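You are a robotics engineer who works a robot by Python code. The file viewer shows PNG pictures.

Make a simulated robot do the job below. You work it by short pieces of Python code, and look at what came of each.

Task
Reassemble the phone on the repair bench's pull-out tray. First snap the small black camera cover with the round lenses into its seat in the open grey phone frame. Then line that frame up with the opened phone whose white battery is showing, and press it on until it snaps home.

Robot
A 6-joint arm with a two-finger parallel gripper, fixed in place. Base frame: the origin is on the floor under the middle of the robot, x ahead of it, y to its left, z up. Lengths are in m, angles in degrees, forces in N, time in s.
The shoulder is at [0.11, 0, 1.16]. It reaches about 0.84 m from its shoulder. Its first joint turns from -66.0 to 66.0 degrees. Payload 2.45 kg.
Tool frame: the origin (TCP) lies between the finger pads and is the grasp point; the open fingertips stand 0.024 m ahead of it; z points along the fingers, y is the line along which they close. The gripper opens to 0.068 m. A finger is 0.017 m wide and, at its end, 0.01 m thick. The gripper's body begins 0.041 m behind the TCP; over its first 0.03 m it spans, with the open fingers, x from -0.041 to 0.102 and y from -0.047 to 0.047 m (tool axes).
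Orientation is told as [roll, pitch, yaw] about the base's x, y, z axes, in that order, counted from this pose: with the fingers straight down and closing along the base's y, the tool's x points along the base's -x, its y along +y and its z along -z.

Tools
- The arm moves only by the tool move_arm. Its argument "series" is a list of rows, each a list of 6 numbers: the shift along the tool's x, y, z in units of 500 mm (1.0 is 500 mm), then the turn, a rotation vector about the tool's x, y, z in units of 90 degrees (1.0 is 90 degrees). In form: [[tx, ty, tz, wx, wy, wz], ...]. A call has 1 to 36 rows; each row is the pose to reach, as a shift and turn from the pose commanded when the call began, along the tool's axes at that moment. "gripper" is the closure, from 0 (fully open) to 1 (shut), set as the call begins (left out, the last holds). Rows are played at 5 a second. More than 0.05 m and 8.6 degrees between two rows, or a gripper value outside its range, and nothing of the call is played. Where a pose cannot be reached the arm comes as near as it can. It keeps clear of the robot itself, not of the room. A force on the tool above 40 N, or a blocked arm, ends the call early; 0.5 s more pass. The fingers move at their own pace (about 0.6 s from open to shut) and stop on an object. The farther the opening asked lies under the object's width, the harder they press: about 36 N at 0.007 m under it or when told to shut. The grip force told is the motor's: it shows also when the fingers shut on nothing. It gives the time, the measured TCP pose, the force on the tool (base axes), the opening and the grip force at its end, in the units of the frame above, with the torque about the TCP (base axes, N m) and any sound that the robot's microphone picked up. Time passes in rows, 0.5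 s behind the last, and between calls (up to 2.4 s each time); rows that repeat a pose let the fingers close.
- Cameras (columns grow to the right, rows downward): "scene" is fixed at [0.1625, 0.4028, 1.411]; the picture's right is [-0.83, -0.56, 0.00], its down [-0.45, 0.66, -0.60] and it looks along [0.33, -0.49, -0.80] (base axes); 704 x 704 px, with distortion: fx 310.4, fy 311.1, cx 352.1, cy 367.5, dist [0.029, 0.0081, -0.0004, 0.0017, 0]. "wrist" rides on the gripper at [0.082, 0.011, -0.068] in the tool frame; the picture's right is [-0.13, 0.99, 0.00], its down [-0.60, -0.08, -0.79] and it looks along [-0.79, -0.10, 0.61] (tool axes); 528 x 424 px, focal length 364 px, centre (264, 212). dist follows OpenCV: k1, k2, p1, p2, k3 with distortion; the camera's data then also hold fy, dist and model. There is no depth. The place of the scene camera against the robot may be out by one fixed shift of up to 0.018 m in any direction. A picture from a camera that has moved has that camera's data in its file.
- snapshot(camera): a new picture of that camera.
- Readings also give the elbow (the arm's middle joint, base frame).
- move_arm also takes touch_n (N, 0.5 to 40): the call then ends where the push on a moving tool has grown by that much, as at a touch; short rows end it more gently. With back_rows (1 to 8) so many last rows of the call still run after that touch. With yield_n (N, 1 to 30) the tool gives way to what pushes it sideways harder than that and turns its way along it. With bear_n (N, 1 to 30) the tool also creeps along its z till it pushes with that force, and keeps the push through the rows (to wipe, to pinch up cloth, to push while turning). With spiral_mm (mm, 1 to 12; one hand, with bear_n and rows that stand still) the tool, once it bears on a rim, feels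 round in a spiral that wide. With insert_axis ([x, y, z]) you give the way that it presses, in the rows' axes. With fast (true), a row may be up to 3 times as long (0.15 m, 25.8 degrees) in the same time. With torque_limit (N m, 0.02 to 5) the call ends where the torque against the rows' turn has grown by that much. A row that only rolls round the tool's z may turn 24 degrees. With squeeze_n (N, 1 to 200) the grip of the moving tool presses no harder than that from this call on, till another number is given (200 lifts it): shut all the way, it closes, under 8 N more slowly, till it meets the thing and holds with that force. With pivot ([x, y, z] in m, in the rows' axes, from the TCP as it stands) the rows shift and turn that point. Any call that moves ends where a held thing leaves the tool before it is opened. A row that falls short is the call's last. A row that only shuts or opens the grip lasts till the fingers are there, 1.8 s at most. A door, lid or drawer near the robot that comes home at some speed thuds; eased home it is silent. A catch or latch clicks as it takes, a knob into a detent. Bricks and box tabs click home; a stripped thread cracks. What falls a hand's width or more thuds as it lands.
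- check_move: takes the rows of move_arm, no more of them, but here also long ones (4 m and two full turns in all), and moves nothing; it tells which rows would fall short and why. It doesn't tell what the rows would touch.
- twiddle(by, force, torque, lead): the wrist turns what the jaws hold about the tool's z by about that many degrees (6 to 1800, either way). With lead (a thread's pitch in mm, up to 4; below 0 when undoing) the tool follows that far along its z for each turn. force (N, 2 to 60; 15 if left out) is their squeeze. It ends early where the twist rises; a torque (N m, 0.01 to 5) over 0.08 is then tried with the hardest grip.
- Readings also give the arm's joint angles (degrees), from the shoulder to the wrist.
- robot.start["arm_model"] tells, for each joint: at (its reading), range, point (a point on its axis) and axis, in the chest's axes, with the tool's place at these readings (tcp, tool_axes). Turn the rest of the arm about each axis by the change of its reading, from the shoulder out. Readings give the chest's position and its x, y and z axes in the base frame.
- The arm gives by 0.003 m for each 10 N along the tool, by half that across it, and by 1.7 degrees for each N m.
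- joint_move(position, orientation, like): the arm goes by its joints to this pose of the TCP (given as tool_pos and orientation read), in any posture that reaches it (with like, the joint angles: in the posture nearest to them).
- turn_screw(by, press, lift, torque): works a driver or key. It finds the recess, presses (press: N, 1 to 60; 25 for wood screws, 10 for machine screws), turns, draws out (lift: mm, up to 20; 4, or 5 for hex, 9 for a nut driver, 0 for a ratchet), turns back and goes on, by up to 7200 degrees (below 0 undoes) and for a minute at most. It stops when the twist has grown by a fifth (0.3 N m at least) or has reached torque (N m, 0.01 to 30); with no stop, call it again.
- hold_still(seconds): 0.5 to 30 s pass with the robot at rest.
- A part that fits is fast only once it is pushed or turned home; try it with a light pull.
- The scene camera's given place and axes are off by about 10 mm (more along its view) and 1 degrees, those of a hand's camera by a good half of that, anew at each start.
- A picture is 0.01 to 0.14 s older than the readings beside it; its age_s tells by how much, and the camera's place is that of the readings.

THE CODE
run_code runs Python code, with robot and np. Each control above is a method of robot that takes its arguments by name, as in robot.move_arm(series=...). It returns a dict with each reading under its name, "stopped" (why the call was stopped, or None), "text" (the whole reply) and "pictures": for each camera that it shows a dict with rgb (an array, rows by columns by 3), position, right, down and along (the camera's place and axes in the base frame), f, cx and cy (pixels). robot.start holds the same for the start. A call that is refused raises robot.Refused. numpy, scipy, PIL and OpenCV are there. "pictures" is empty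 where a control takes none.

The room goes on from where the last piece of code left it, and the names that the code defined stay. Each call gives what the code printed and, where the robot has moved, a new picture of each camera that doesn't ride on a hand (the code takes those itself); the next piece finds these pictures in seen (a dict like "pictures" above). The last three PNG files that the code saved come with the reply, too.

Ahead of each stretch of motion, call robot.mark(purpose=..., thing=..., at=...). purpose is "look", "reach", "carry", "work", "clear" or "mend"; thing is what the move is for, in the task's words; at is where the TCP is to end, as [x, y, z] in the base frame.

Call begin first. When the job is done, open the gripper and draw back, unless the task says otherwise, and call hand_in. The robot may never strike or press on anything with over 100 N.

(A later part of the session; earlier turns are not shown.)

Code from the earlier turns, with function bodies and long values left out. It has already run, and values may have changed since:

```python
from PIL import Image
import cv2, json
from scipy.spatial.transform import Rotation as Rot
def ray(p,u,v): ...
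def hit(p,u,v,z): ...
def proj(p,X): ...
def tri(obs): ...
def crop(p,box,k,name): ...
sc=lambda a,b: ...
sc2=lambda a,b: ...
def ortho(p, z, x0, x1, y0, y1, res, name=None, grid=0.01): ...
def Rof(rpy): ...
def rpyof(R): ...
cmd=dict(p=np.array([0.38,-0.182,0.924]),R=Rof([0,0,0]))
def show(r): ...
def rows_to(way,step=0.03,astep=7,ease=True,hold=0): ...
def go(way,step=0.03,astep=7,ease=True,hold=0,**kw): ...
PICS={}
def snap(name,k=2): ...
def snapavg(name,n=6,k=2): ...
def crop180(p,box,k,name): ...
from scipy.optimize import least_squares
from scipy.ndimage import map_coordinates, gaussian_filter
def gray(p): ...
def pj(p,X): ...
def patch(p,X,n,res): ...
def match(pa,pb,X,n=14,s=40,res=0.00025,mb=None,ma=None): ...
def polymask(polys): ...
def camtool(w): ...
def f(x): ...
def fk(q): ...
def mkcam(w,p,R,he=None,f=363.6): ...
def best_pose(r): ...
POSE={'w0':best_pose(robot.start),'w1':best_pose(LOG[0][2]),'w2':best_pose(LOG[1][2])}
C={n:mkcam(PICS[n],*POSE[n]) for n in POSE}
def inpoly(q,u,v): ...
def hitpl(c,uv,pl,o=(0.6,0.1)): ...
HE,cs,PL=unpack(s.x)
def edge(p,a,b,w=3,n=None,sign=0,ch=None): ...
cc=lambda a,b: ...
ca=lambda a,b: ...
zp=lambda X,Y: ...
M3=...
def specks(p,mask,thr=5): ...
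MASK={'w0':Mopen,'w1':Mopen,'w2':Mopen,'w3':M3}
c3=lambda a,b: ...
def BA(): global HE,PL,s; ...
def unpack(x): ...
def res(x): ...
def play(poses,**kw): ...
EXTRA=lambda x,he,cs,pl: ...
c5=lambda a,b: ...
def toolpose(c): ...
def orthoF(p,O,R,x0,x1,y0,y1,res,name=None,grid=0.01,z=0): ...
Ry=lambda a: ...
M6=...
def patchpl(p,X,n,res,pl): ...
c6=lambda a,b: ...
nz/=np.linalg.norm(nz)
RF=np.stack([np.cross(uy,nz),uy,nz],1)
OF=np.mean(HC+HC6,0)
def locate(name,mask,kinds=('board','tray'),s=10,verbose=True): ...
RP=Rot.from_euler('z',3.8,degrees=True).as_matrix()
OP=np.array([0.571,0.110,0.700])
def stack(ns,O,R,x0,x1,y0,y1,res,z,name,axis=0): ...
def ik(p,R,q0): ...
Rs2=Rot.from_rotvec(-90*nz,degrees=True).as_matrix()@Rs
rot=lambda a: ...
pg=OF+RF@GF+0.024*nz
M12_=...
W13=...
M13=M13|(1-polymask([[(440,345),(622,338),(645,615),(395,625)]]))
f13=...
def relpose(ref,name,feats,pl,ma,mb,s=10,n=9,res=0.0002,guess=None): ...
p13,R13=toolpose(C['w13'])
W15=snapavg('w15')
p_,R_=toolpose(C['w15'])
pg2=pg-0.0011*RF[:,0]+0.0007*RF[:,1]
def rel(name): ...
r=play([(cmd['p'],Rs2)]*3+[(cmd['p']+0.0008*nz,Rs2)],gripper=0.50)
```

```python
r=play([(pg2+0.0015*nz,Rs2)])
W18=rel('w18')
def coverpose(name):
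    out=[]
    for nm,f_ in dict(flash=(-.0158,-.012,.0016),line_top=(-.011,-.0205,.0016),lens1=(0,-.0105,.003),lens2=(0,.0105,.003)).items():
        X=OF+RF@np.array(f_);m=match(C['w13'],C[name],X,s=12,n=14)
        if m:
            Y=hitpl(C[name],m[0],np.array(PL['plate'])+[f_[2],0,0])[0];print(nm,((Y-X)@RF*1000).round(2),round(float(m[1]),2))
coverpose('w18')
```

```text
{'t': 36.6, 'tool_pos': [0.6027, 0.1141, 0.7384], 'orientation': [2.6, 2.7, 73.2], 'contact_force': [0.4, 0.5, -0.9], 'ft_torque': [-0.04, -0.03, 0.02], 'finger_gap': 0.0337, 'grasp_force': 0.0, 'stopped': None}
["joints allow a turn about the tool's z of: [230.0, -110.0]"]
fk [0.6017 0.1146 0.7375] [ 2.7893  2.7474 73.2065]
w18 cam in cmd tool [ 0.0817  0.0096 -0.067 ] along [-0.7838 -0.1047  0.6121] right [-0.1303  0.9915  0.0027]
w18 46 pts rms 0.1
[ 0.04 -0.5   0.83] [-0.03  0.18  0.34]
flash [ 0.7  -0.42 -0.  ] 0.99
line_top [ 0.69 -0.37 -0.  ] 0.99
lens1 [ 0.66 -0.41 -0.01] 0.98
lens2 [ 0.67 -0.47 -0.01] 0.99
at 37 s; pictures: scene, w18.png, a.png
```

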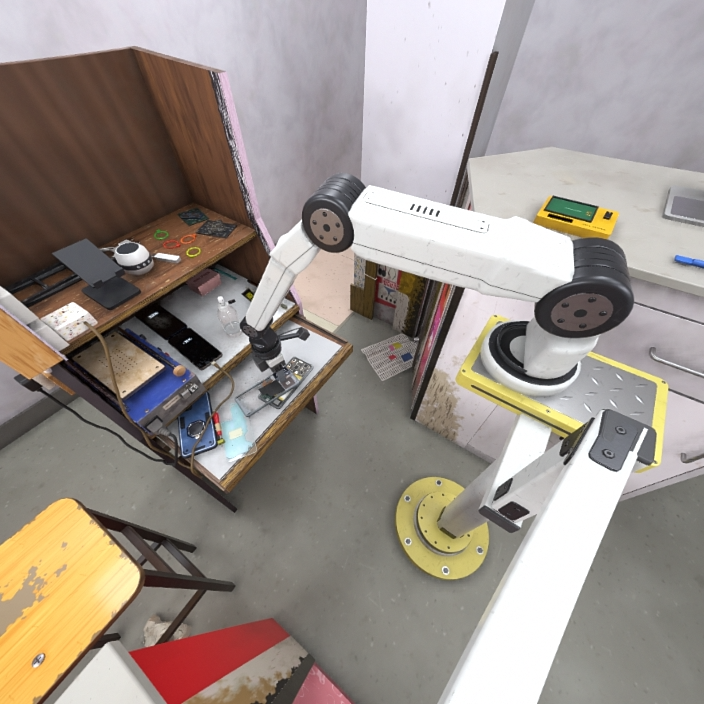

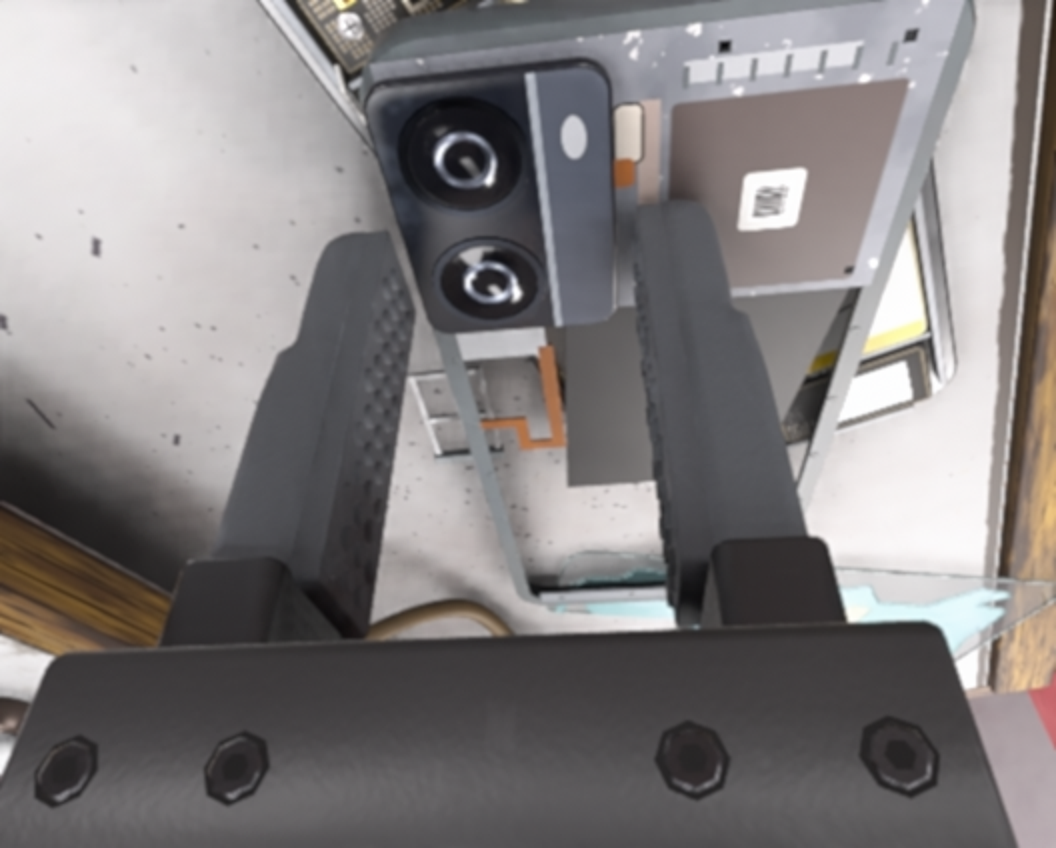

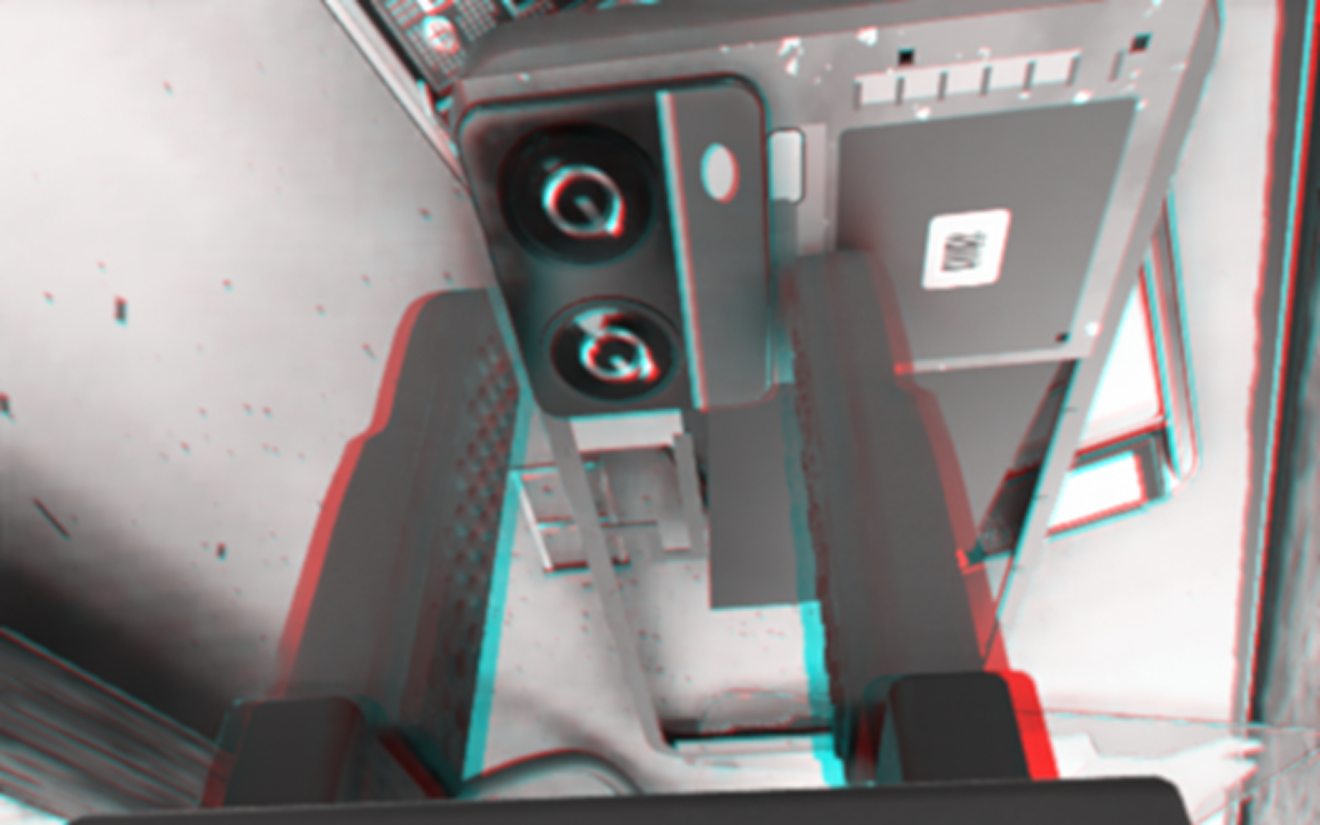

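```python
r=play([(cmd['p'],Rs2)]*2,gripper=1.0,squeeze_n=15)
W19=rel('w19');coverpose('w19')
assert r['finger_gap']>0.029
robot.mark(purpose='mend',thing='camera cover',at=[float(x) for x in pg2])
r=play([(pg2-0.0002*RF[:,0]+h*nz,Rs2) for h in np.arange(0.0009,-0.006,-0.0006)],touch_n=4.5)
W20=rel('w20');coverpose('w20')
```

```text
{'t': 37.4, 'tool_pos': [0.6026, 0.1141, 0.7385], 'orientation': [2.8, 2.7, 73.2], 'contact_force': [0.2, -0.6, 0.0], 'ft_torque': [0.0, 0.03, 0.0], 'finger_gap': 0.03, 'grasp_force': 12.5, 'stopped': None}
['mean force: [0.11, 0.17, -0.28]', "joints allow a turn about the tool's z of: [230.0, -110.0]"]
fk [0.6017 0.1146 0.7375] [ 2.7893  2.7474 73.2065]
w19 cam in cmd tool [ 0.0817  0.0097 -0.067 ] along [-0.7838 -0.1045  0.6122] right [-0.1302  0.9914  0.0025]
w19 46 pts rms 0.09
[ 0.09 -0.47  0.92] [-0.06  0.19  0.42]
flash [ 0.41 -0.52 -0.  ] 0.99
line_top [ 0.52 -0.5  -0.  ] 0.97
lens1 [ 0.38 -0.45 -0.01] 0.99
lens2 [ 0.1  -0.46 -0.01] 0.99
{'t': 39.0, 'tool_pos': [0.6015, 0.1138, 0.7372], 'orientation': [2.8, 2.7, 73.2], 'contact_force': [-0.4, -0.1, 1.4], 'ft_torque': [-0.05, -0.02, -0.01], 'finger_gap': 0.03, 'grasp_force': 12.5, 'stopped': "stopped in row 5: the force on the tool changed by as much as was asked; the commanded pose now lies on the row's line, as far along as the tool got"}
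["joints allow a turn about the tool's z of: [230.0, -110.0]", 'heard: snap', "stopped in row 5: the force on the tool changed by as much as was asked; the commanded pose now lies on the row's line, as far along as the tool got"]
fk [0.602  0.1147 0.7375] [ 2.7041  2.6949 73.204 ]
w20 cam in cmd tool [ 0.0822  0.0104 -0.0688] along [-0.7844 -0.1035  0.6117] right [-0.1301  0.9914  0.0008]
w20 47 pts rms 0.09
[-0.05 -0.03  0.38] [-0.01  0.01  0.38]
flash [ 0.22 -0.23 -0.  ] 0.99
line_top [ 0.31 -0.14 -0.  ] 1.0
lens1 [ 0.2  -0.01 -0.01] 0.99
lens2 [-0.09 -0.   -0.01] 0.99
at 39 s; pictures: scene, w19.png, w20.png, a.png
```

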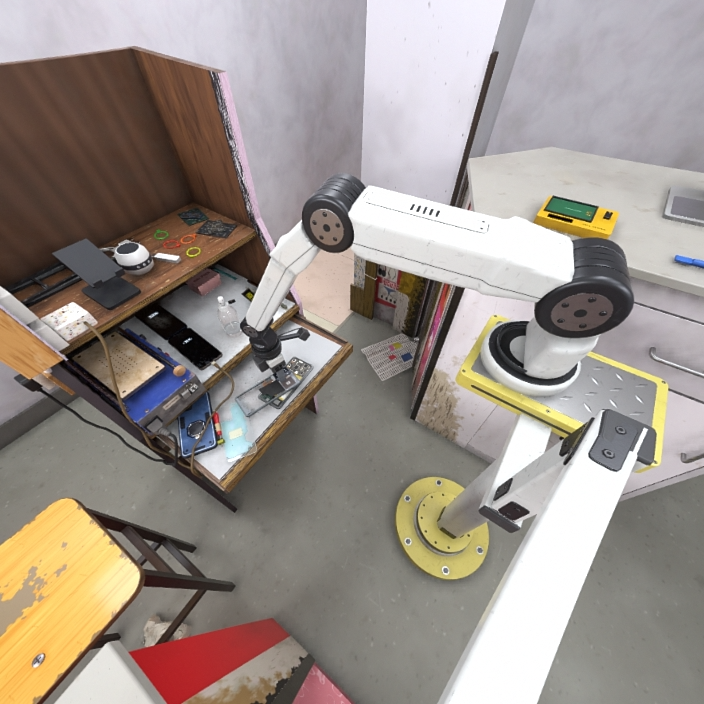

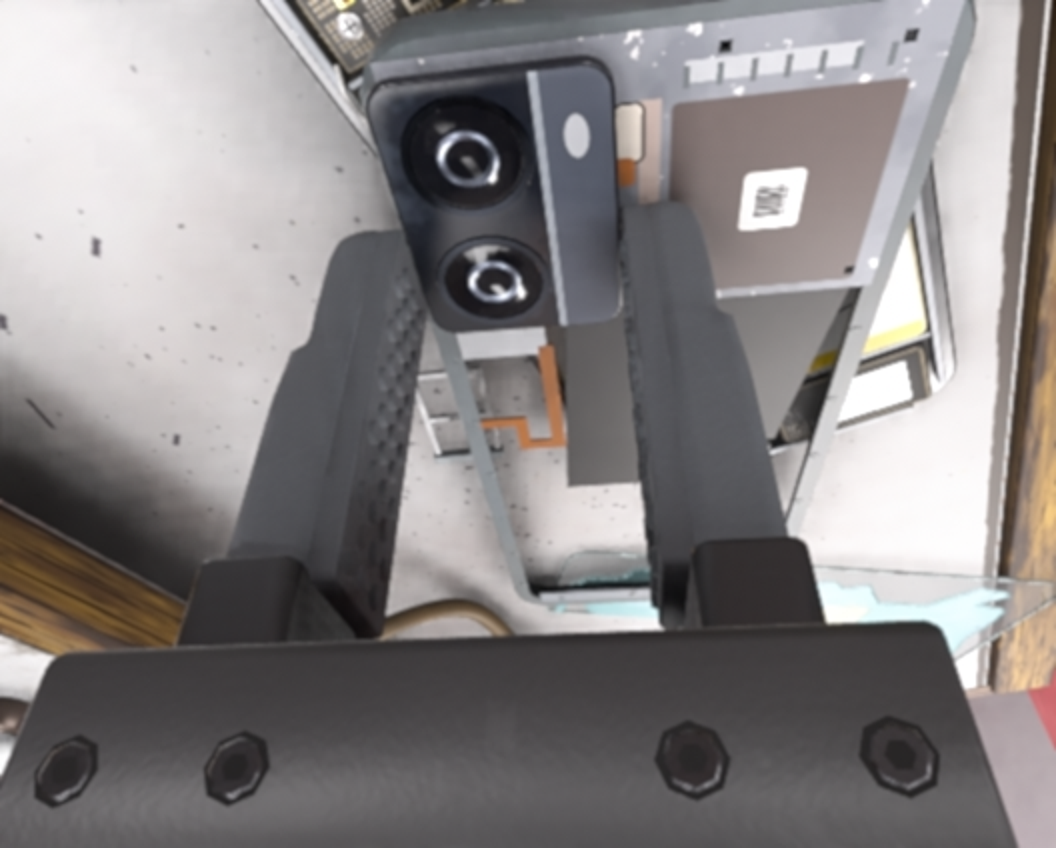

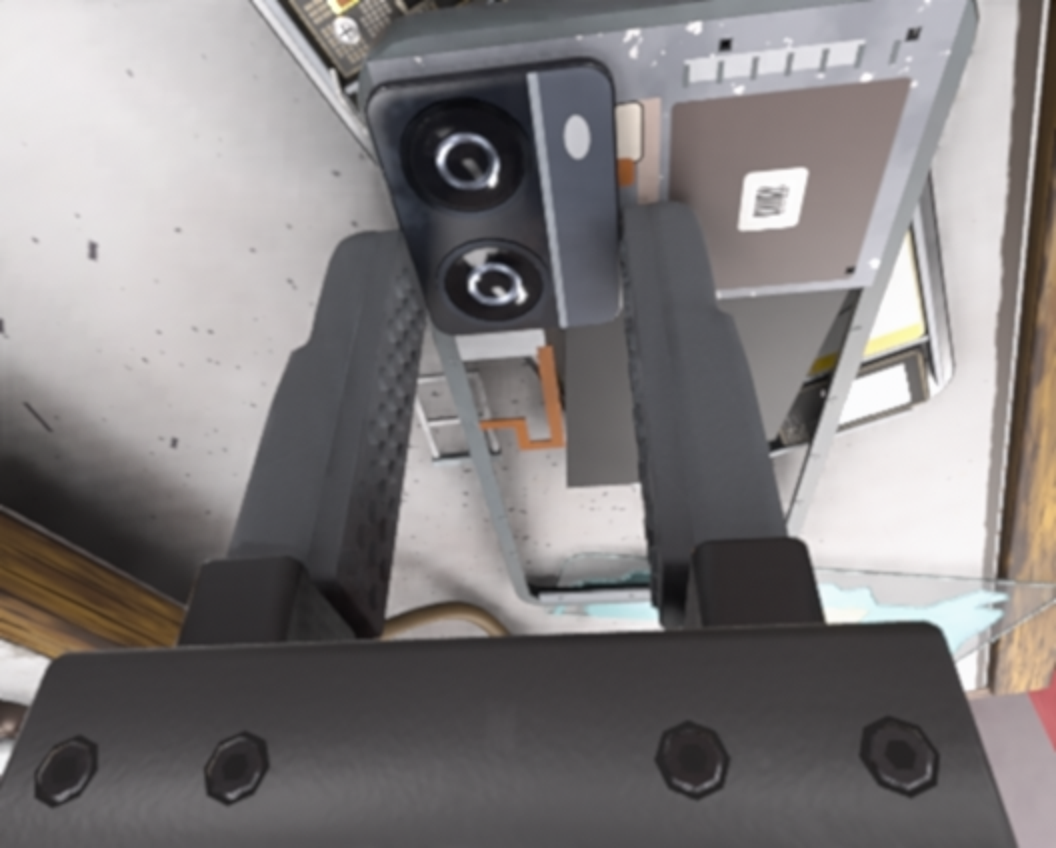

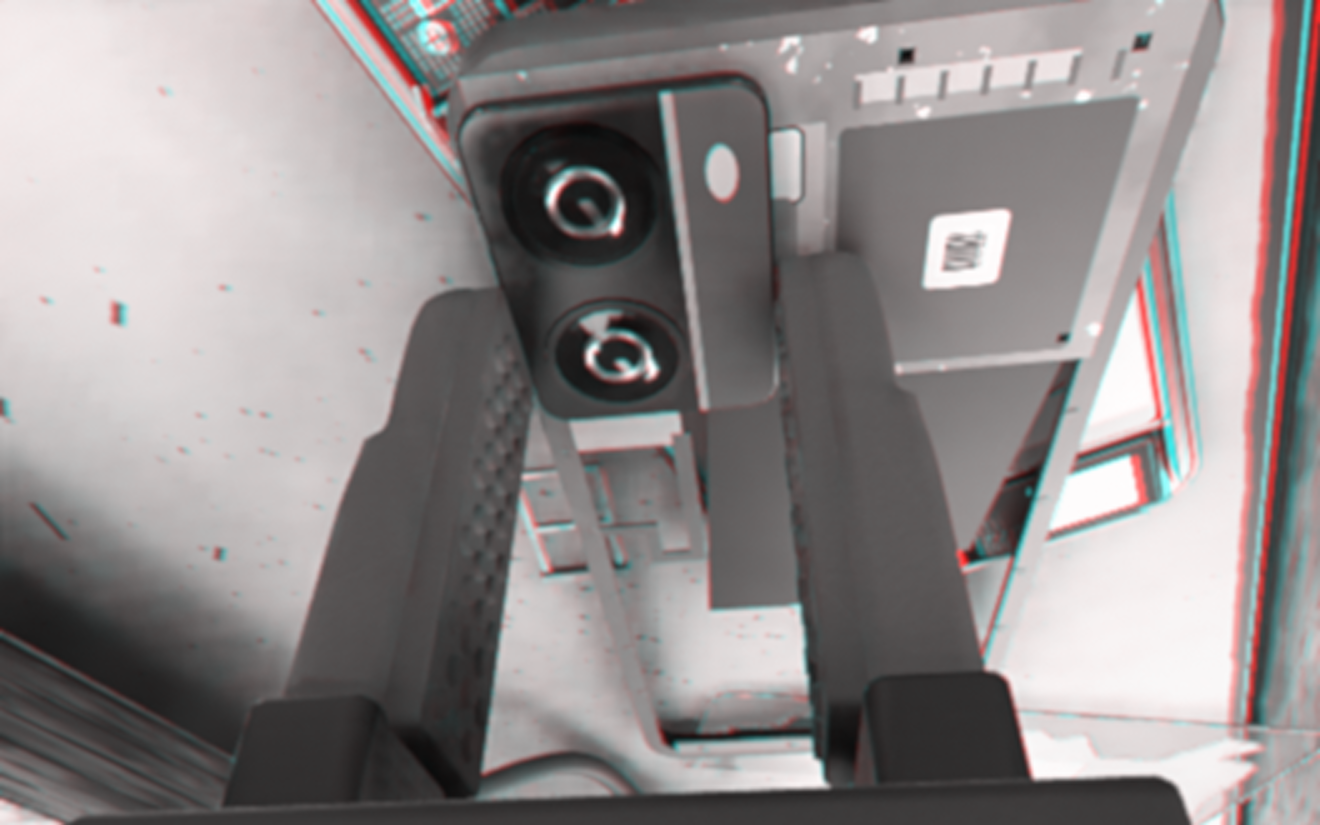

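```python
cmd['p']=pg2-0.0002*RF[:,0]+0.0003*nz
robot.mark(purpose='carry',thing='grey phone frame',at=[float(x) for x in pg2+[0,0,0.010]])
r=go([(pg2+[0,0,0.010],Rs2)],step=0.003)
W21=rel('w21')
stack(['w9','w11'],OP,RP,-0.035,0.05,-0.09,0.09,0.00012,0.006,'b.png')
```

```text
{'t': 40.3, 'tool_pos': [0.6023, 0.1151, 0.7456], 'orientation': [2.7, 2.7, 73.2], 'contact_force': [-0.2, 0.0, 0.5], 'ft_torque': [0.01, 0.0, 0.01], 'finger_gap': 0.03, 'grasp_force': 12.3, 'stopped': None}
["joints allow a turn about the tool's z of: [230.0, -110.0]"]
w21 cam in cmd tool [ 0.0817  0.0096 -0.0687] along [-0.7848 -0.1037  0.611 ] right [-0.1299  0.9915  0.0014]
w21 43 pts rms 0.9
[-0.04 -0.07  0.4 ] [-0.08 -0.09  0.38]
at 40 s; pictures: scene, a.png, t.png, b.png
```

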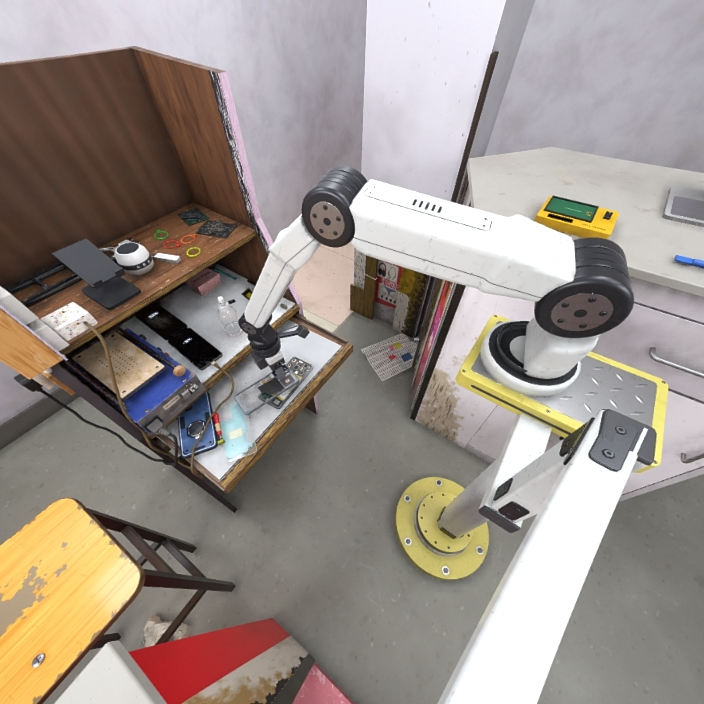

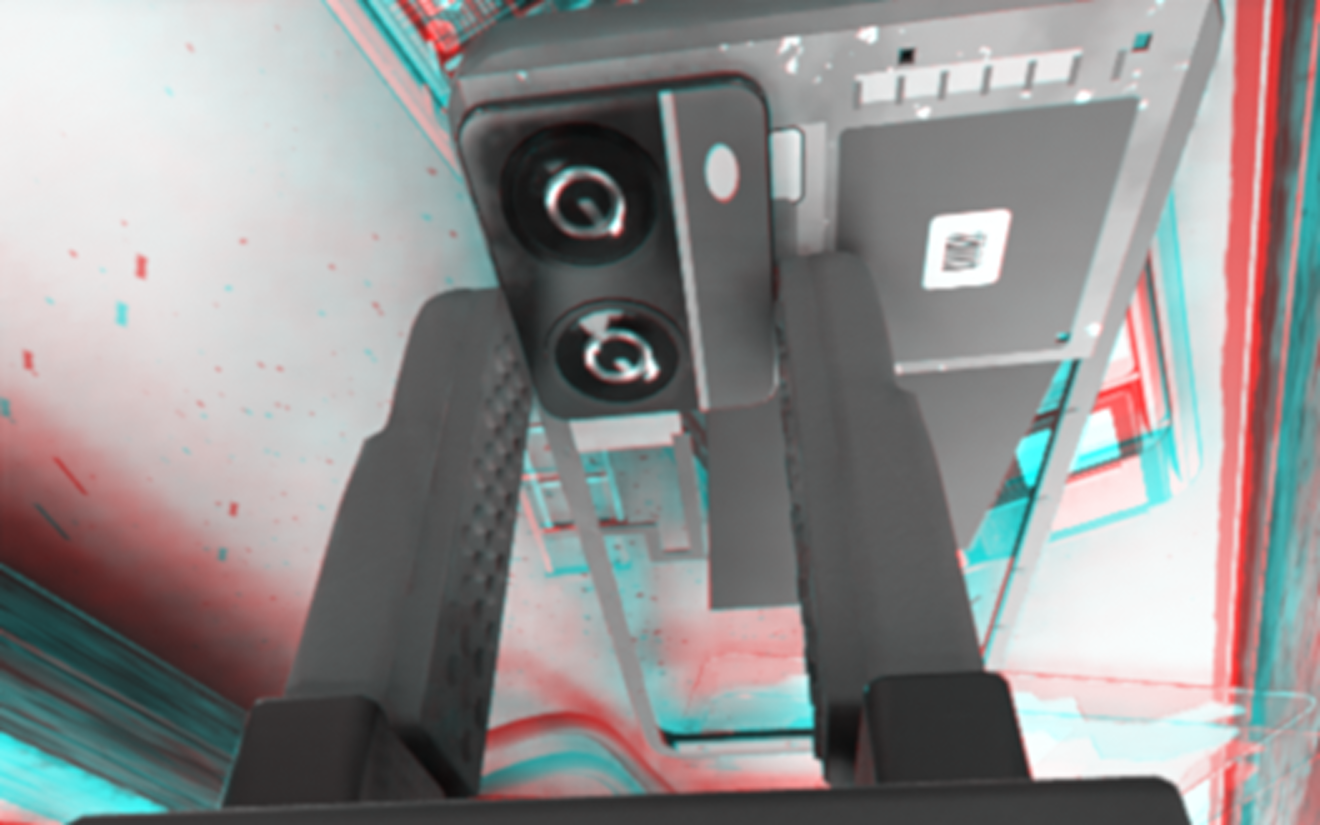

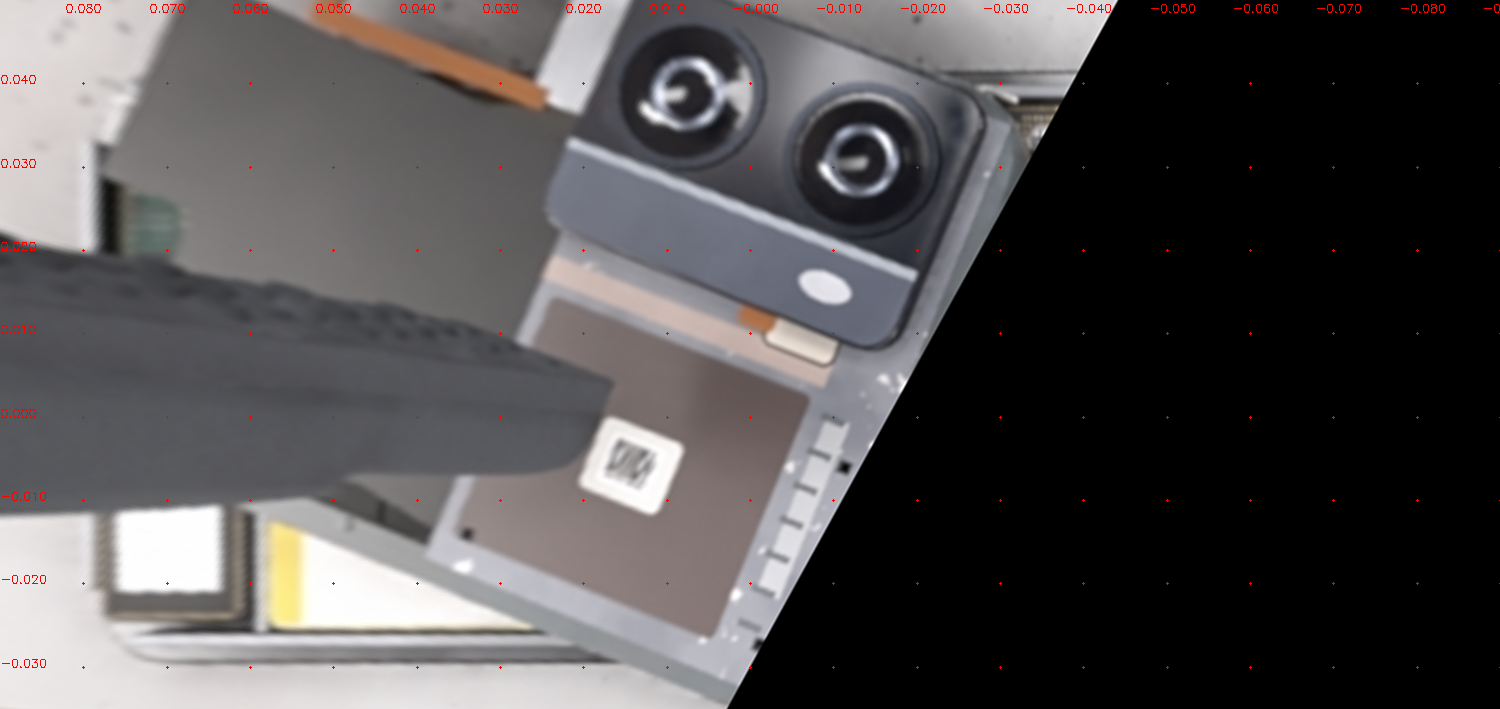

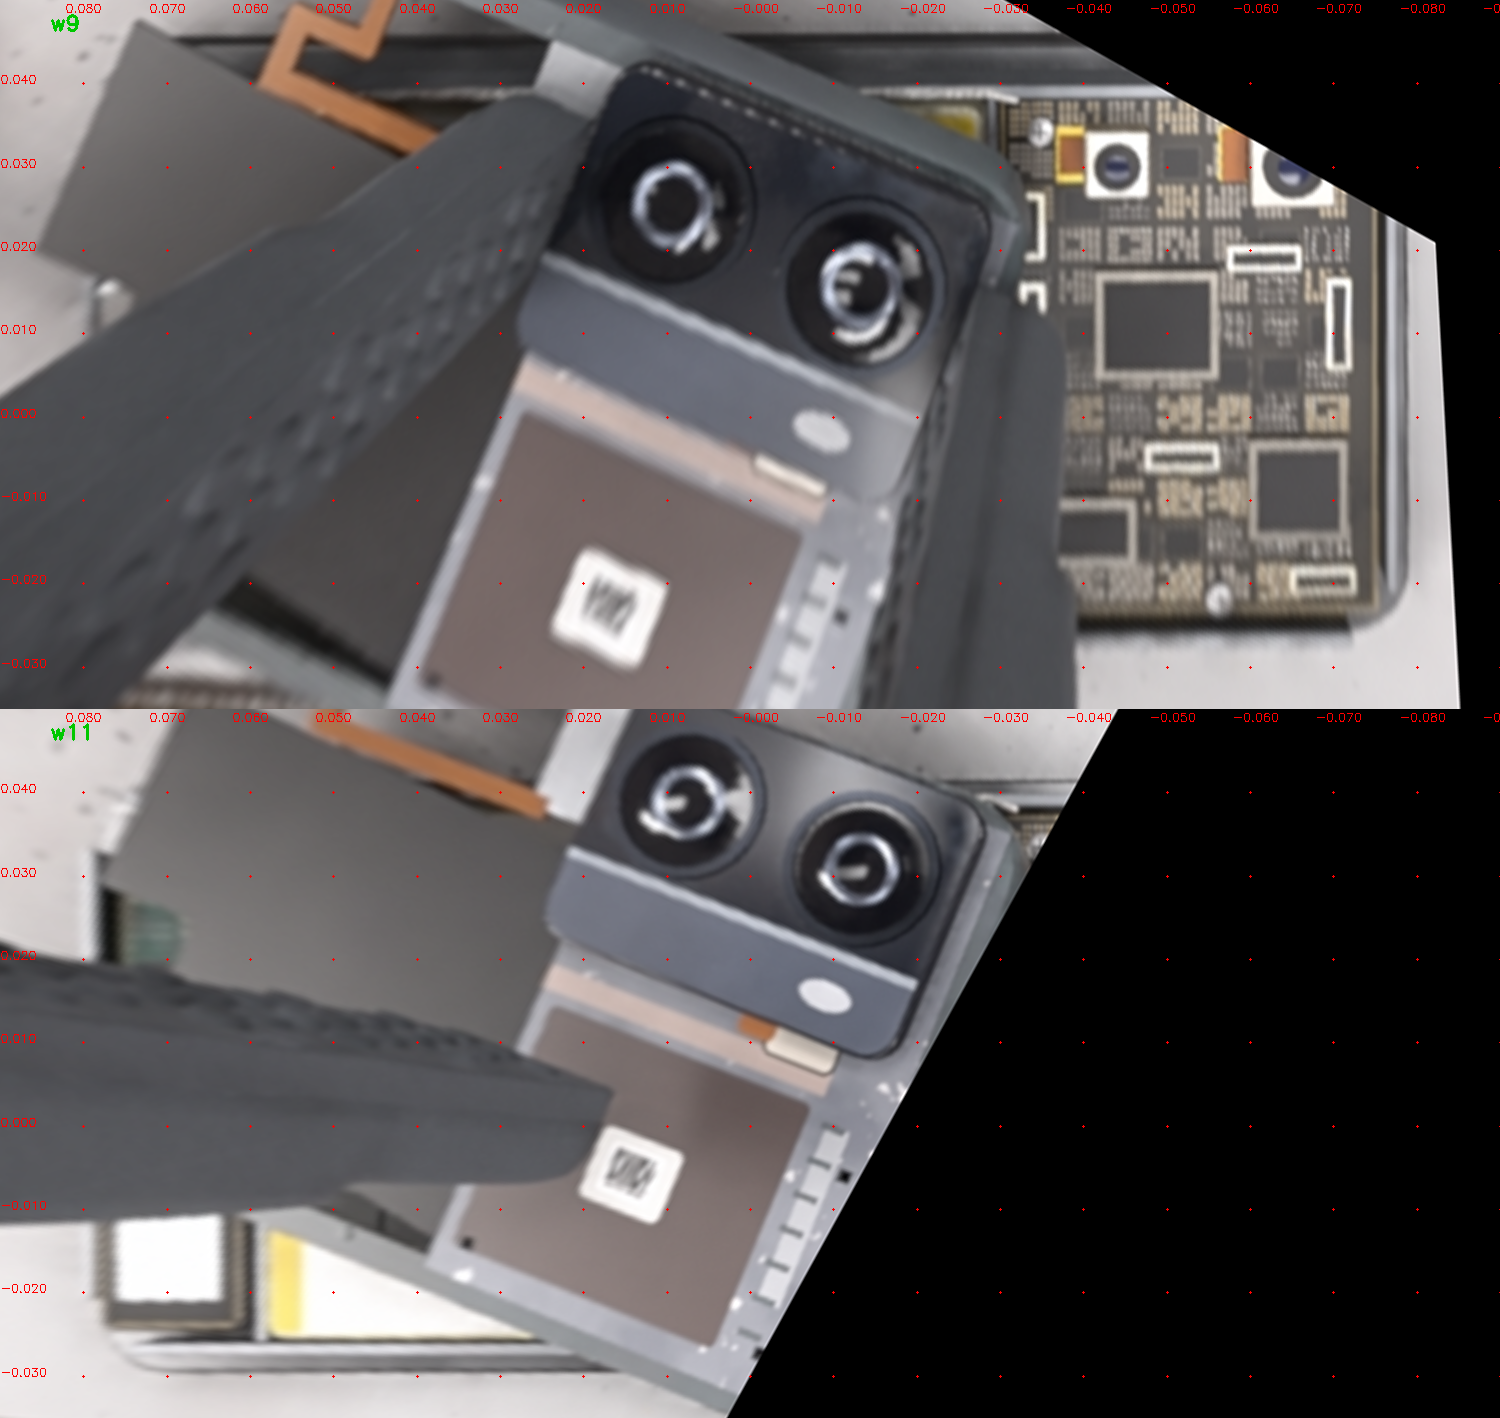

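```python
def prof(c,O,R,axis,a0,a1,b0,b1,z,thr=12,step=0.00005):
    a=np.arange(a0,a1,step);b=np.linspace(b0,b1,40);A,B=np.meshgrid(a,b,indexing='ij')
    P=np.stack([A,B,np.full(A.shape,z)] if axis==0 else [B,A,np.full(A.shape,z)],-1)@R.T+O
    uv=pj(c,P);I=map_coordinates(gray(c),[uv[...,1],uv[...,0]],order=3,mode='nearest').mean(1)
    G=np.gradient(gaussian_filter(I,2))/step/1000;g=np.abs(G)
    return [(round(a[i]*1000,2),int(G[i])) for i in range(1,len(a)-1) if g[i]>g[i-1] and g[i]>=g[i+1] and g[i]>thr]
pr=lambda l:' '.join('%.2f(%d)'%q for q in l)
print('FRAME far rail')
for n,b in(('w1',(.066,.074)),('w2',(.030,.036)),('w3',(.064,.085)),('w4',(.066,.085)),('w6',(.066,.08)),('w7',(.06,.07))):print(n,pr(prof(C[n],OF,RF,0,.004,.018,*b,0)))
print('FRAME near rail')
for n,b in(('w1',(.024,.04)),('w1',(.08,.11)),('w6',(.085,.115)),('w7',(.085,.115)),('w7',(-.005,.012))):print(n,pr(prof(C[n],OF,RF,0,-.068,-.05,*b,0,6)))
print('FRAME top')
for n,b in(('w1',(-.05,-.04)),('w2',(-.028,-.024)),('w2',(-.012,0.0)),('w6',(-.005,0.003))):print(n,pr(prof(C[n],OF,RF,1,-.03,-.02,*b,0,6)))
print('FRAME bottom')
for n,b in(('w1',(-.045,-.015)),('w11',(-.04,-.015))):print(n,pr(prof(C[n],OF,RF,1,.128,.14,*b,0,4)))
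print('PHONE far')
for n,b in(('w1',(-.068,-.04)),('w2',(-.068,-.04)),('w9',(-.045,-.033)),('w9',(.035,.045)),('w11',(-.037,-.033))):print(n,pr(prof(C[n],OP,RP,0,.035,.049,*b,0.006)))
print('PHONE near')
for n,b in(('w1',(-.068,-.04)),('w1',(.025,.05)),('w9',(-.068,-.04)),('w11',(.03,.05))):print(n,pr(prof(C[n],OP,RP,0,-.036,-.022,*b,0.006)))
print('PHONE top')
for n,b in(('w1',(-.015,.0)),('w1',(.015,.03)),('w2',(.01,.03)),('w6',(-.015,.01)),('w9',(-.015,.015))):print(n,pr(prof(C[n],OP,RP,1,-.083,-.073,*b,0.006)))
print('PHONE bottom')
for n,b in(('w1',(-.018,-.002)),('w2',(.02,.03)),('w6',(.016,.022)),('w11',(.021,.028))):print(n,pr(prof(C[n],OP,RP,1,.074,.085,*b,0.006)))
for n in('w1','w2','w6','w9','w11'):print(n,((C[n]['position']-OP)@RP).round(3),((C[n]['position']-OF)@RF).round(3))
```

```text
FRAME far rail
w1 5.00(-32) 8.35(33) 12.10(30)
w2 6.15(-80) 8.40(67) 12.10(36) 17.75(-36)
w3 4.20(-15) 4.70(-13) 8.35(-12) 8.85(36) 14.65(12) 16.00(13)
w4 4.20(-17) 8.30(-39) 8.80(54) 12.30(16) 15.45(13)
w6 8.90(-17) 12.50(-115) 15.20(84)
w7 12.50(-128) 15.95(64)
FRAME near rail
w1 -66.75(-40) -64.50(-79) -61.05(46) -57.20(-49)
w1 -64.30(-53) -60.85(32) -57.15(11) -53.95(6)
w6 -60.15(-30) -56.30(-71) -53.15(76)
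w7 -60.10(-30) -56.20(-68) -51.45(79)
w7 -67.75(-14) -60.60(36) -57.95(26) -54.55(-42)
FRAME top
w1 -26.55(-79) -25.40(54) -23.40(30)
w2 -29.65(-28) -28.90(31) -28.10(-13) -27.50(-12) -26.00(-48) -25.40(44) -23.40(58) -22.35(-8) -21.15(-6) -20.20(-8)
w2 -29.65(50) -28.30(-26) -27.00(-21) -26.15(-17) -25.45(59) -23.45(59)
w6 -29.80(-40) -28.85(88) -27.75(-87) -26.65(43) -25.95(-35) -25.35(32) -23.50(45)
FRAME bottom
w1 128.20(18) 133.20(-17) 135.85(29)
w11 128.20(16) 132.60(-7) 135.45(22)
PHONE far
w1 36.90(-51) 38.85(67)
w2 36.10(-58) 37.50(-87) 38.85(136) 40.15(-46) 41.00(71)
w9 35.15(-25) 35.90(-23) 37.25(17) 37.80(-57) 38.40(138) 39.75(-151) 41.75(22) 43.60(19) 44.40(-51) 46.15(53)
w9 36.65(-26) 38.25(53) 39.35(-37) 44.05(-12) 45.85(60)
w11 35.15(-39) 35.60(33) 36.20(-86) 36.75(55) 37.35(-119) 38.40(187) 39.65(-57) 40.35(24) 41.10(-87) 41.60(121)
PHONE near
w1 -35.10(-18) -33.00(-126) -31.75(49) -28.55(-30) -26.95(118) -25.40(-87) -24.25(51)
w1 -35.40(-18) -33.20(-130) -31.80(113) -28.65(-95) -27.10(128) -25.60(-110) -24.45(143)
w9 -25.95(-91) -23.70(63) -22.20(21)
w11 -29.60(-168) -28.95(52) -27.40(121) -26.15(-190) -25.45(206) -22.50(-13)
PHONE top
w1 -78.85(-61) -77.75(52) -76.35(-105) -75.20(45) -74.15(-27)
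w1 -78.85(-51) -77.65(29) -76.30(-78) -75.15(20) -74.05(-30)
w2 -78.35(-74) -77.60(87) -76.35(-176) -75.10(121) -74.15(-55)
w6 -79.20(-146) -78.55(71) -77.40(81) -76.30(-197) -75.40(144) -74.65(-84)
w9 -78.90(-167) -78.35(59) -77.45(105) -76.35(-214) -75.25(146) -74.60(-94)
PHONE bottom
w1 75.05(-139) 76.25(56) 77.20(-57) 78.15(118) 79.65(-60) 80.80(46)
w2 74.95(-17) 75.55(25) 76.40(-94) 78.25(159) 79.40(-58) 80.15(46)
w6 74.55(17) 76.10(-41) 78.30(84) 79.95(-14)
w11 75.75(-51) 78.30(106) 80.50(-15)
w1 [-0.124  0.005  0.181] [-0.159 -0.051  0.158]
w2 [-0.048 -0.002  0.13 ] [-0.083 -0.029  0.112]
w6 [ 0.097 -0.039  0.125] [ 0.066 -0.011  0.115]
w9 [ 0.096 -0.041  0.101] [ 0.066 -0.012  0.091]
w11 [ 0.    -0.06   0.113] [-0.017 -0.065  0.096]
at 40 s; pictures: none, as the robot has not moved
```

```python
def pnp(name,XS,US,g,sig=(.002,.5),px=.2):
    XS=np.array(XS);US=np.array(US)
    mk=lambda d:mkcam(PICS[name],g[0]+d[:3],Rot.from_rotvec(d[3:],degrees=True).as_matrix()@g[1])
    f=lambda d:np.r_[(pj(mk(d),XS)-US).ravel()/px,d/([sig[0]]*3+[sig[1]]*3)]
    q=least_squares(f,np.zeros(6),loss='cauchy',f_scale=2,x_scale='jac');print(name,len(XS),'pts med',(np.median(np.abs(q.fun[:-6]))*px).round(2),(q.x*[1e3,1e3,1e3,1,1,1]).round(2))
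    return mk(q.x)
# frame in hand, against the frame's first place
MASK.update(w7=M6,w8=M6,w9=M6,w11=M3,w12=M12_,w21=M13)
XS=[];US=[];c0=C['w21']
for q in f13+[np.array([270,174.]),np.array([262,222.]),np.array([242,212.])]:
    X=hitpl(c0,np.array(q,float),PL['plate'])[0]
    for n in('w2','w6','w7','w1'):
        m=match(c0,C[n],X,s=12,n=11,res=.0002,ma=M13,mb=MASK[n])
        if m and m[1]>0.9:XS.append(hitpl(C[n],m[0],PL['plate'])[0]);US.append(pj(c0,X))
cF=pnp('w21',XS,US,toolpose(c0));pF,RFt=toolpose(cF)
print('far ',*[pr(prof(cF,OF,RF,0,.004,.018,*b,0))+' | ' for b in((.03,.04),(.06,.08),(.1,.12))])
print('near',*[pr(prof(cF,OF,RF,0,-.066,-.054,*b,0,6))+' | ' for b in((-.015,0.0),(.025,.035),(.07,.09))])
print('top ',pr(prof(cF,OF,RF,1,-.028,-.02,-.03,-.0,0,6)),'bottom',pr(prof(cF,OF,RF,1,.125,.14,-.02,0,0,3)))
FC=np.array([-0.0241,0.05515,0])
fT=RFt.T@(OF+RF@FC-pF);fR=RFt.T@RF;print(fT.round(4),fR.round(4))
def loctray(name,mask,poly,refs,thr=3):
    c0=mkcam(PICS[name],*POSE[name]);XS=[];US=[]
    for u,v in specks(PICS[name],mask,thr):
        if not any(inpoly(q,u,v) for q in poly):continue
        X=hitpl(c0,np.array([u,v]),PL['tray'])[0]
        for n in refs:
            if (X-CW[n]['position'])@CW[n]['along']<.04:continue
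            m=match(c0,CW[n],X,s=8,n=9,ma=mask,mb=MASK[n])
            if m and m[1]>0.9:XS.append(hitpl(CW[n],m[0],PL['tray'])[0]);US.append([u,v])
    CW[name]=pnp(name,XS,US,POSE[name],(.0005,.07),.3);return toolpose(CW[name])
CW={n:C[n] for n in('w1','w2','w3','w4','w6','w7','w9')}
LEFT=[[(0,0),(240,0),(380,200),(280,350),(220,470),(0,440)],[(400,470),(480,470),(500,560),(400,560)]]
loctray('w11',M3,LEFT,['w2','w3','w4','w7','w9']);loctray('w21',M13,LEFT,['w2','w3','w4','w7','w9'])
stack2=lambda ns,*a:(C.update({n+'W':CW[n] for n in ns}),stack([n+'W' for n in ns],*a))
stack2(['w11','w21'],OP,RP,-0.035,0.05,-0.09,0.09,0.00012,0.0063,'b.png')
for n in('w11','w21'):
    print(n,pr(prof(CW[n],OP,RP,0,.035,.049,-.036,-.032,0.0063)),'|',pr(prof(CW[n],OP,RP,0,-.036,-.022,.055,.068,0.0063)),'|',pr(prof(CW[n],OP,RP,1,.05,.085,-.0245,-.0215,0.0063,6)))
```

```text
w21 44 pts med 0.17 [ 1.16 -0.22  0.17  0.2   0.04 -0.31]
far  4.70(64) 5.65(-31) 7.50(16) 8.75(-41) 12.75(37) 14.90(-14) 16.00(74) 17.10(-83) |  9.05(-47) 12.95(40) |  9.35(-36) 13.40(25) | 
near -65.85(20) -64.90(23) -63.65(28) -60.70(-95) -58.30(59) -54.90(-74) |  -65.85(-13) -64.85(35) -63.85(47) -61.35(-6) -60.70(33) -60.05(-21) -58.40(-6) -56.75(-157) -56.00(132) -54.15(-13) |  -60.10(-20) -56.45(-111) -55.55(120) -54.30(-25) | 
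top  -25.60(34) -24.10(-7) -23.50(90) -22.25(-24) -21.15(-67) -20.20(18) bottom 127.05(44) 133.10(-9) 136.15(11)
[-0.0472  0.02    0.0246] [[ 0.0013 -1.      0.001 ]
 [-1.     -0.0013 -0.0007]
 [ 0.0007 -0.001  -1.    ]]
w11 16 pts med 0.08 [ 0.03  0.05  0.1  -0.04 -0.02  0.13]
w21 28 pts med 0.1 [ 0.82  0.25  0.56  0.01 -0.03 -0.02]
w11 35.35(-62) 35.85(33) 36.40(-77) 36.90(49) 37.55(-98) 38.60(164) 39.85(-64) 40.60(21) 41.25(-77) 41.80(122) | -35.85(25) -29.35(-115) -28.70(80) -26.90(81) -25.75(-199) -24.95(72) -23.90(45) -23.15(-30) | 53.30(-20) 56.80(-29) 58.75(-127) 60.00(42) 61.50(-6) 76.75(62)
w21 35.15(-44) 35.70(-33) 36.20(25) 36.75(-69) 37.25(38) 37.85(-132) 39.00(193) 40.05(-33) 40.65(51) 41.65(-147) 42.20(92) | -35.85(22) -29.05(-126) -28.35(82) -26.60(94) -25.40(-203) -24.60(64) -23.55(46) -22.75(-30) | 50.25(9) 51.35(9) 53.20(-23) 56.55(-32) 57.50(26) 58.75(-134) 60.00(35) 66.70(9) 69.70(9) 76.70(56)
at 40 s; pictures: t.png, b.png
```

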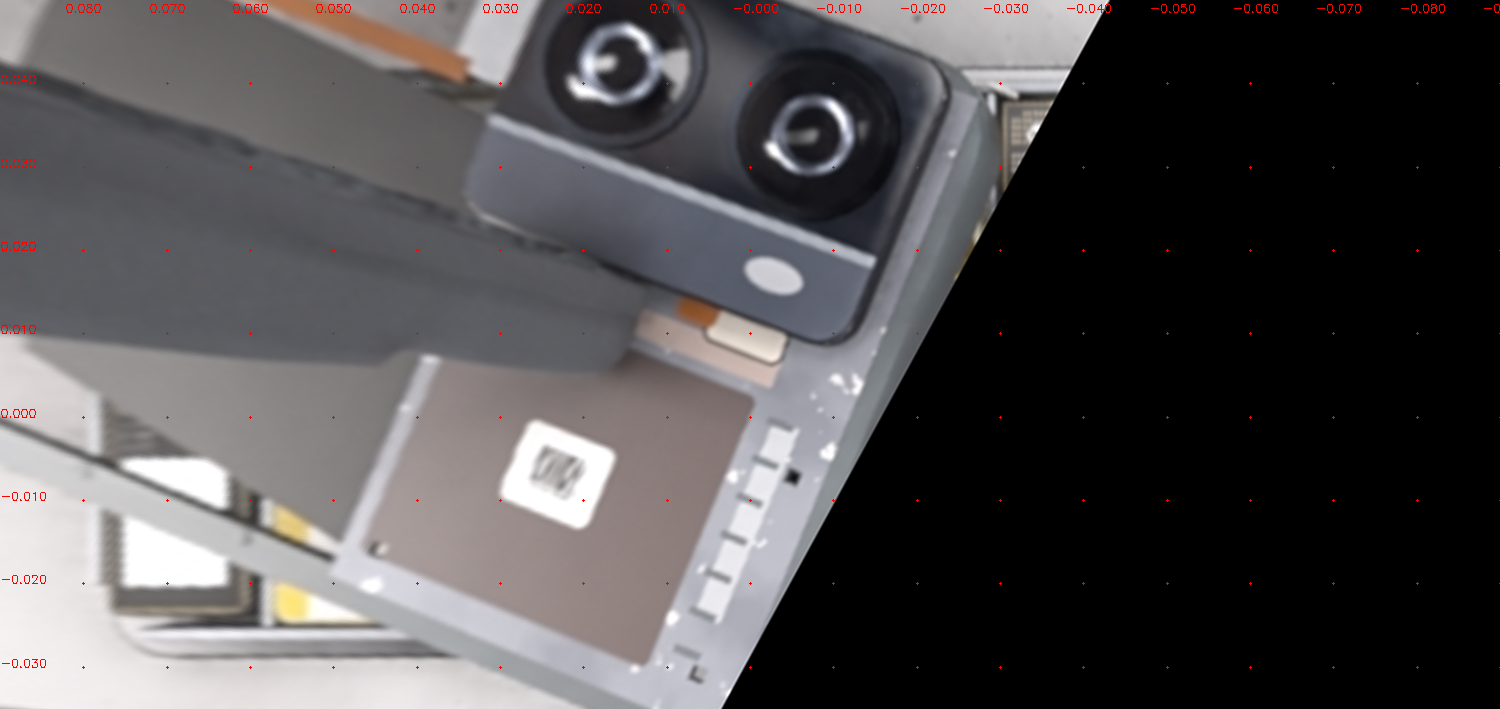

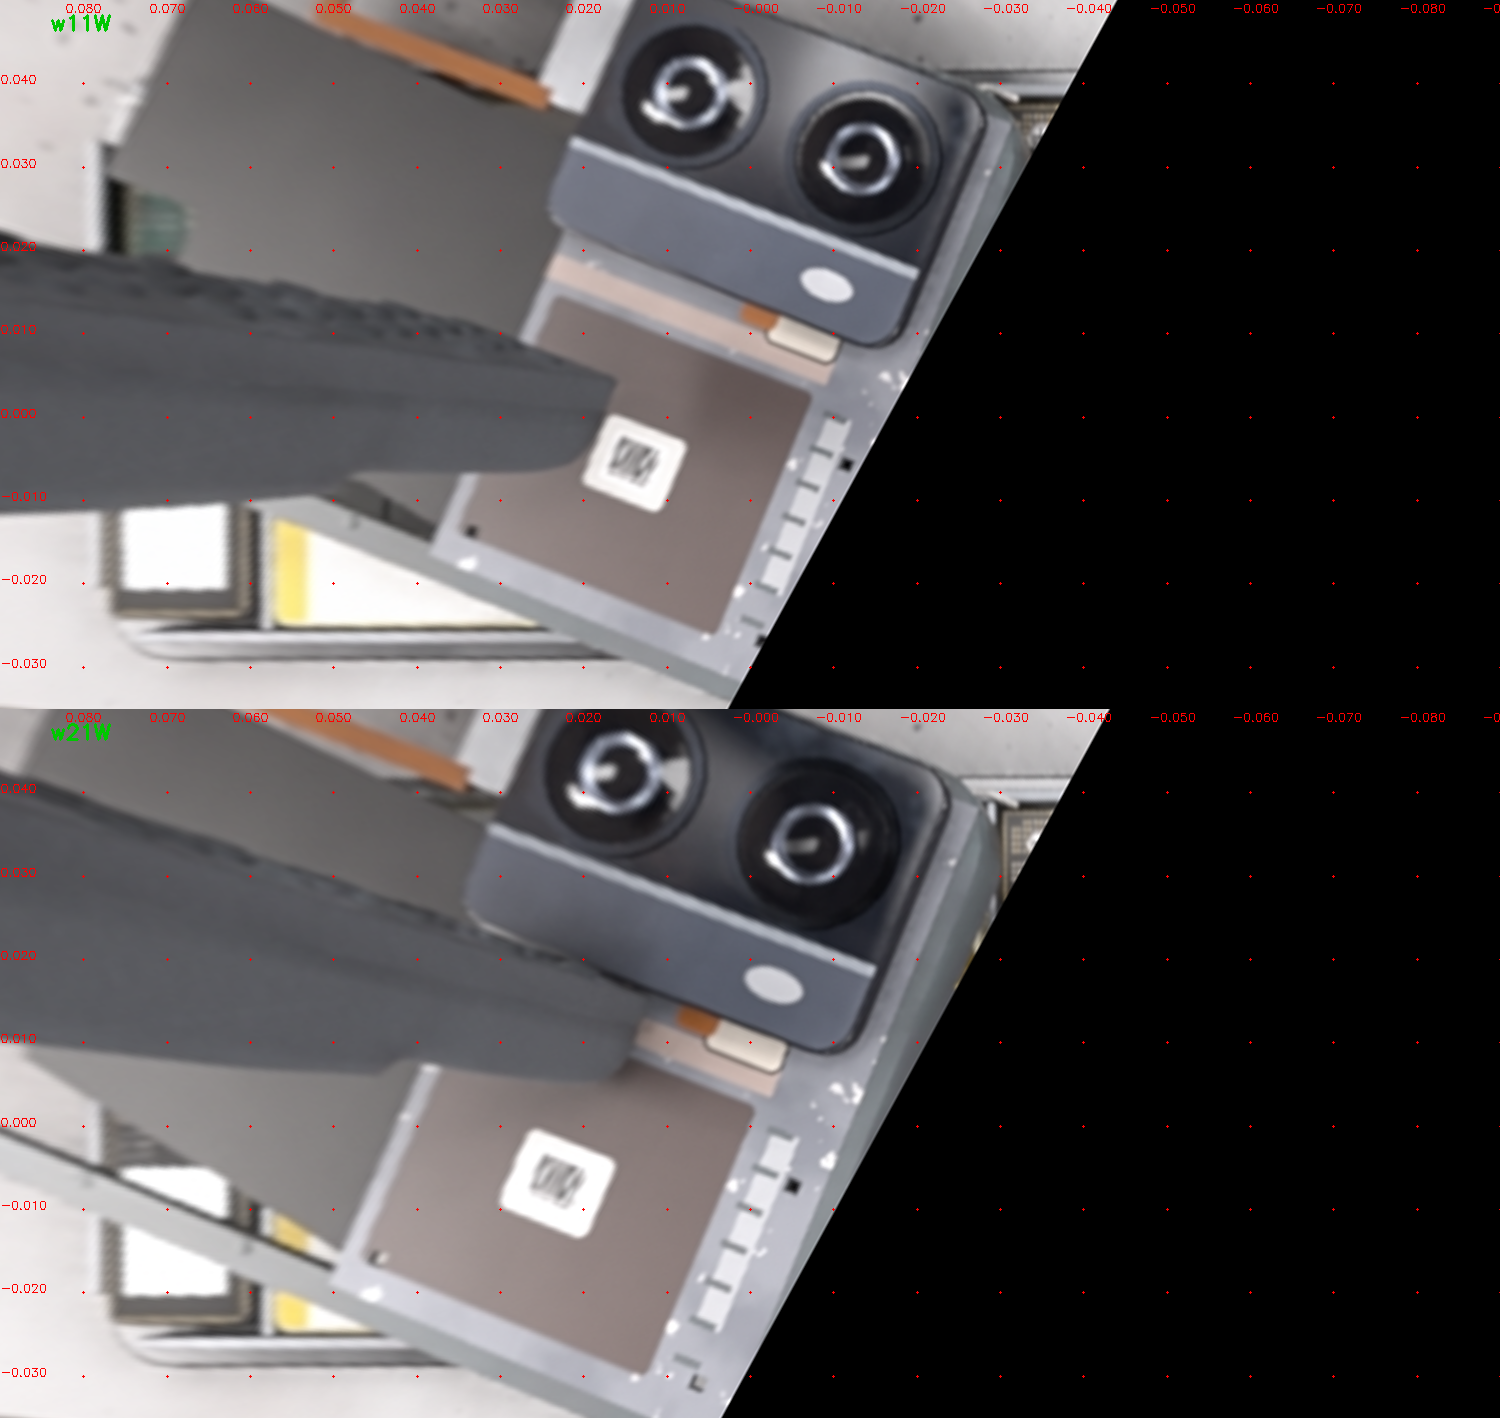

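```python
Rz=lambda a:Rot.from_euler('z',a,degrees=True).as_matrix()
fT=RFt.T@(OF+RF@(FC+[0.00042,0,0])-pF);fR=RFt.T@RF@Rz(-0.43)
PC=OP+RP@np.array([0.0068,0.00095,0]);RPh=Rz(3.85)
Rt=RPh@fR.T
ptool=lambda ztop,d=(0,0):PC+RPh@np.array([d[0],d[1],ztop])-Rt@fT
print(rpyof(Rt),ptool(0.0085))
mid=0.7*cmd['p']+0.3*ptool(0.0175);mid[2]=0.751
robot.mark(purpose='carry',thing='grey phone frame',at=[float(x) for x in ptool(0.0175)])
r=go([(mid,[0.6,0.6,79.5]),(ptool(0.022,(0,0.002)),Rt),(ptool(0.0175),Rt)],step=0.008,astep=3)
W22=rel('w22')
LEFT=[[(0,0),(330,0),(380,200),(280,350),(200,540),(0,540)]]
def framestate(name):
    p_,R_=loctray(name,M13,LEFT,['w2','w3','w4','w7','w9','w11'])
    print('frame vs phone',((p_+R_@fT-PC)@RPh*1000).round(2),Rot.from_matrix(RPh.T@R_@fR).as_rotvec(degrees=True).round(2));return p_,R_
framestate('w22')
crop(W22,(0,0,528,330),3,'a.png')
orthoF(CW['w22'],PC,RPh,-0.05,0.05,-0.09,0.1,0.00013,'b.png',z=0.0063);
```

```text
[-0.0395596   0.05667837 94.35429954] [0.60077501 0.06587872 0.73317045]
{'t': 42.8, 'tool_pos': [0.6016, 0.065, 0.7426], 'orientation': [0.3, 0.1, 94.0], 'contact_force': [0.1, 0.3, 0.0], 'ft_torque': [0.01, -0.01, 0.0], 'finger_gap': 0.03, 'grasp_force': 12.2, 'stopped': None}
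["joints allow a turn about the tool's z of: [260.0, -80.0]"]
w22 cam in cmd tool [ 0.0836  0.0083 -0.0666] along [-0.7854 -0.1032  0.6103] right [-0.1334  0.9911 -0.0042]
w22 43 pts rms 0.14
[-0.07 -0.01  0.32] [ 0.03 -0.01  0.41]
w22 32 pts med 0.1 [ 0.04 -0.14  0.07 -0.05 -0.04  0.  ]
frame vs phone [ 0.3  -0.49 17.36] [-0.1   0.26 -0.26]
at 43 s; pictures: scene, w22.png, a.png, b.png
```

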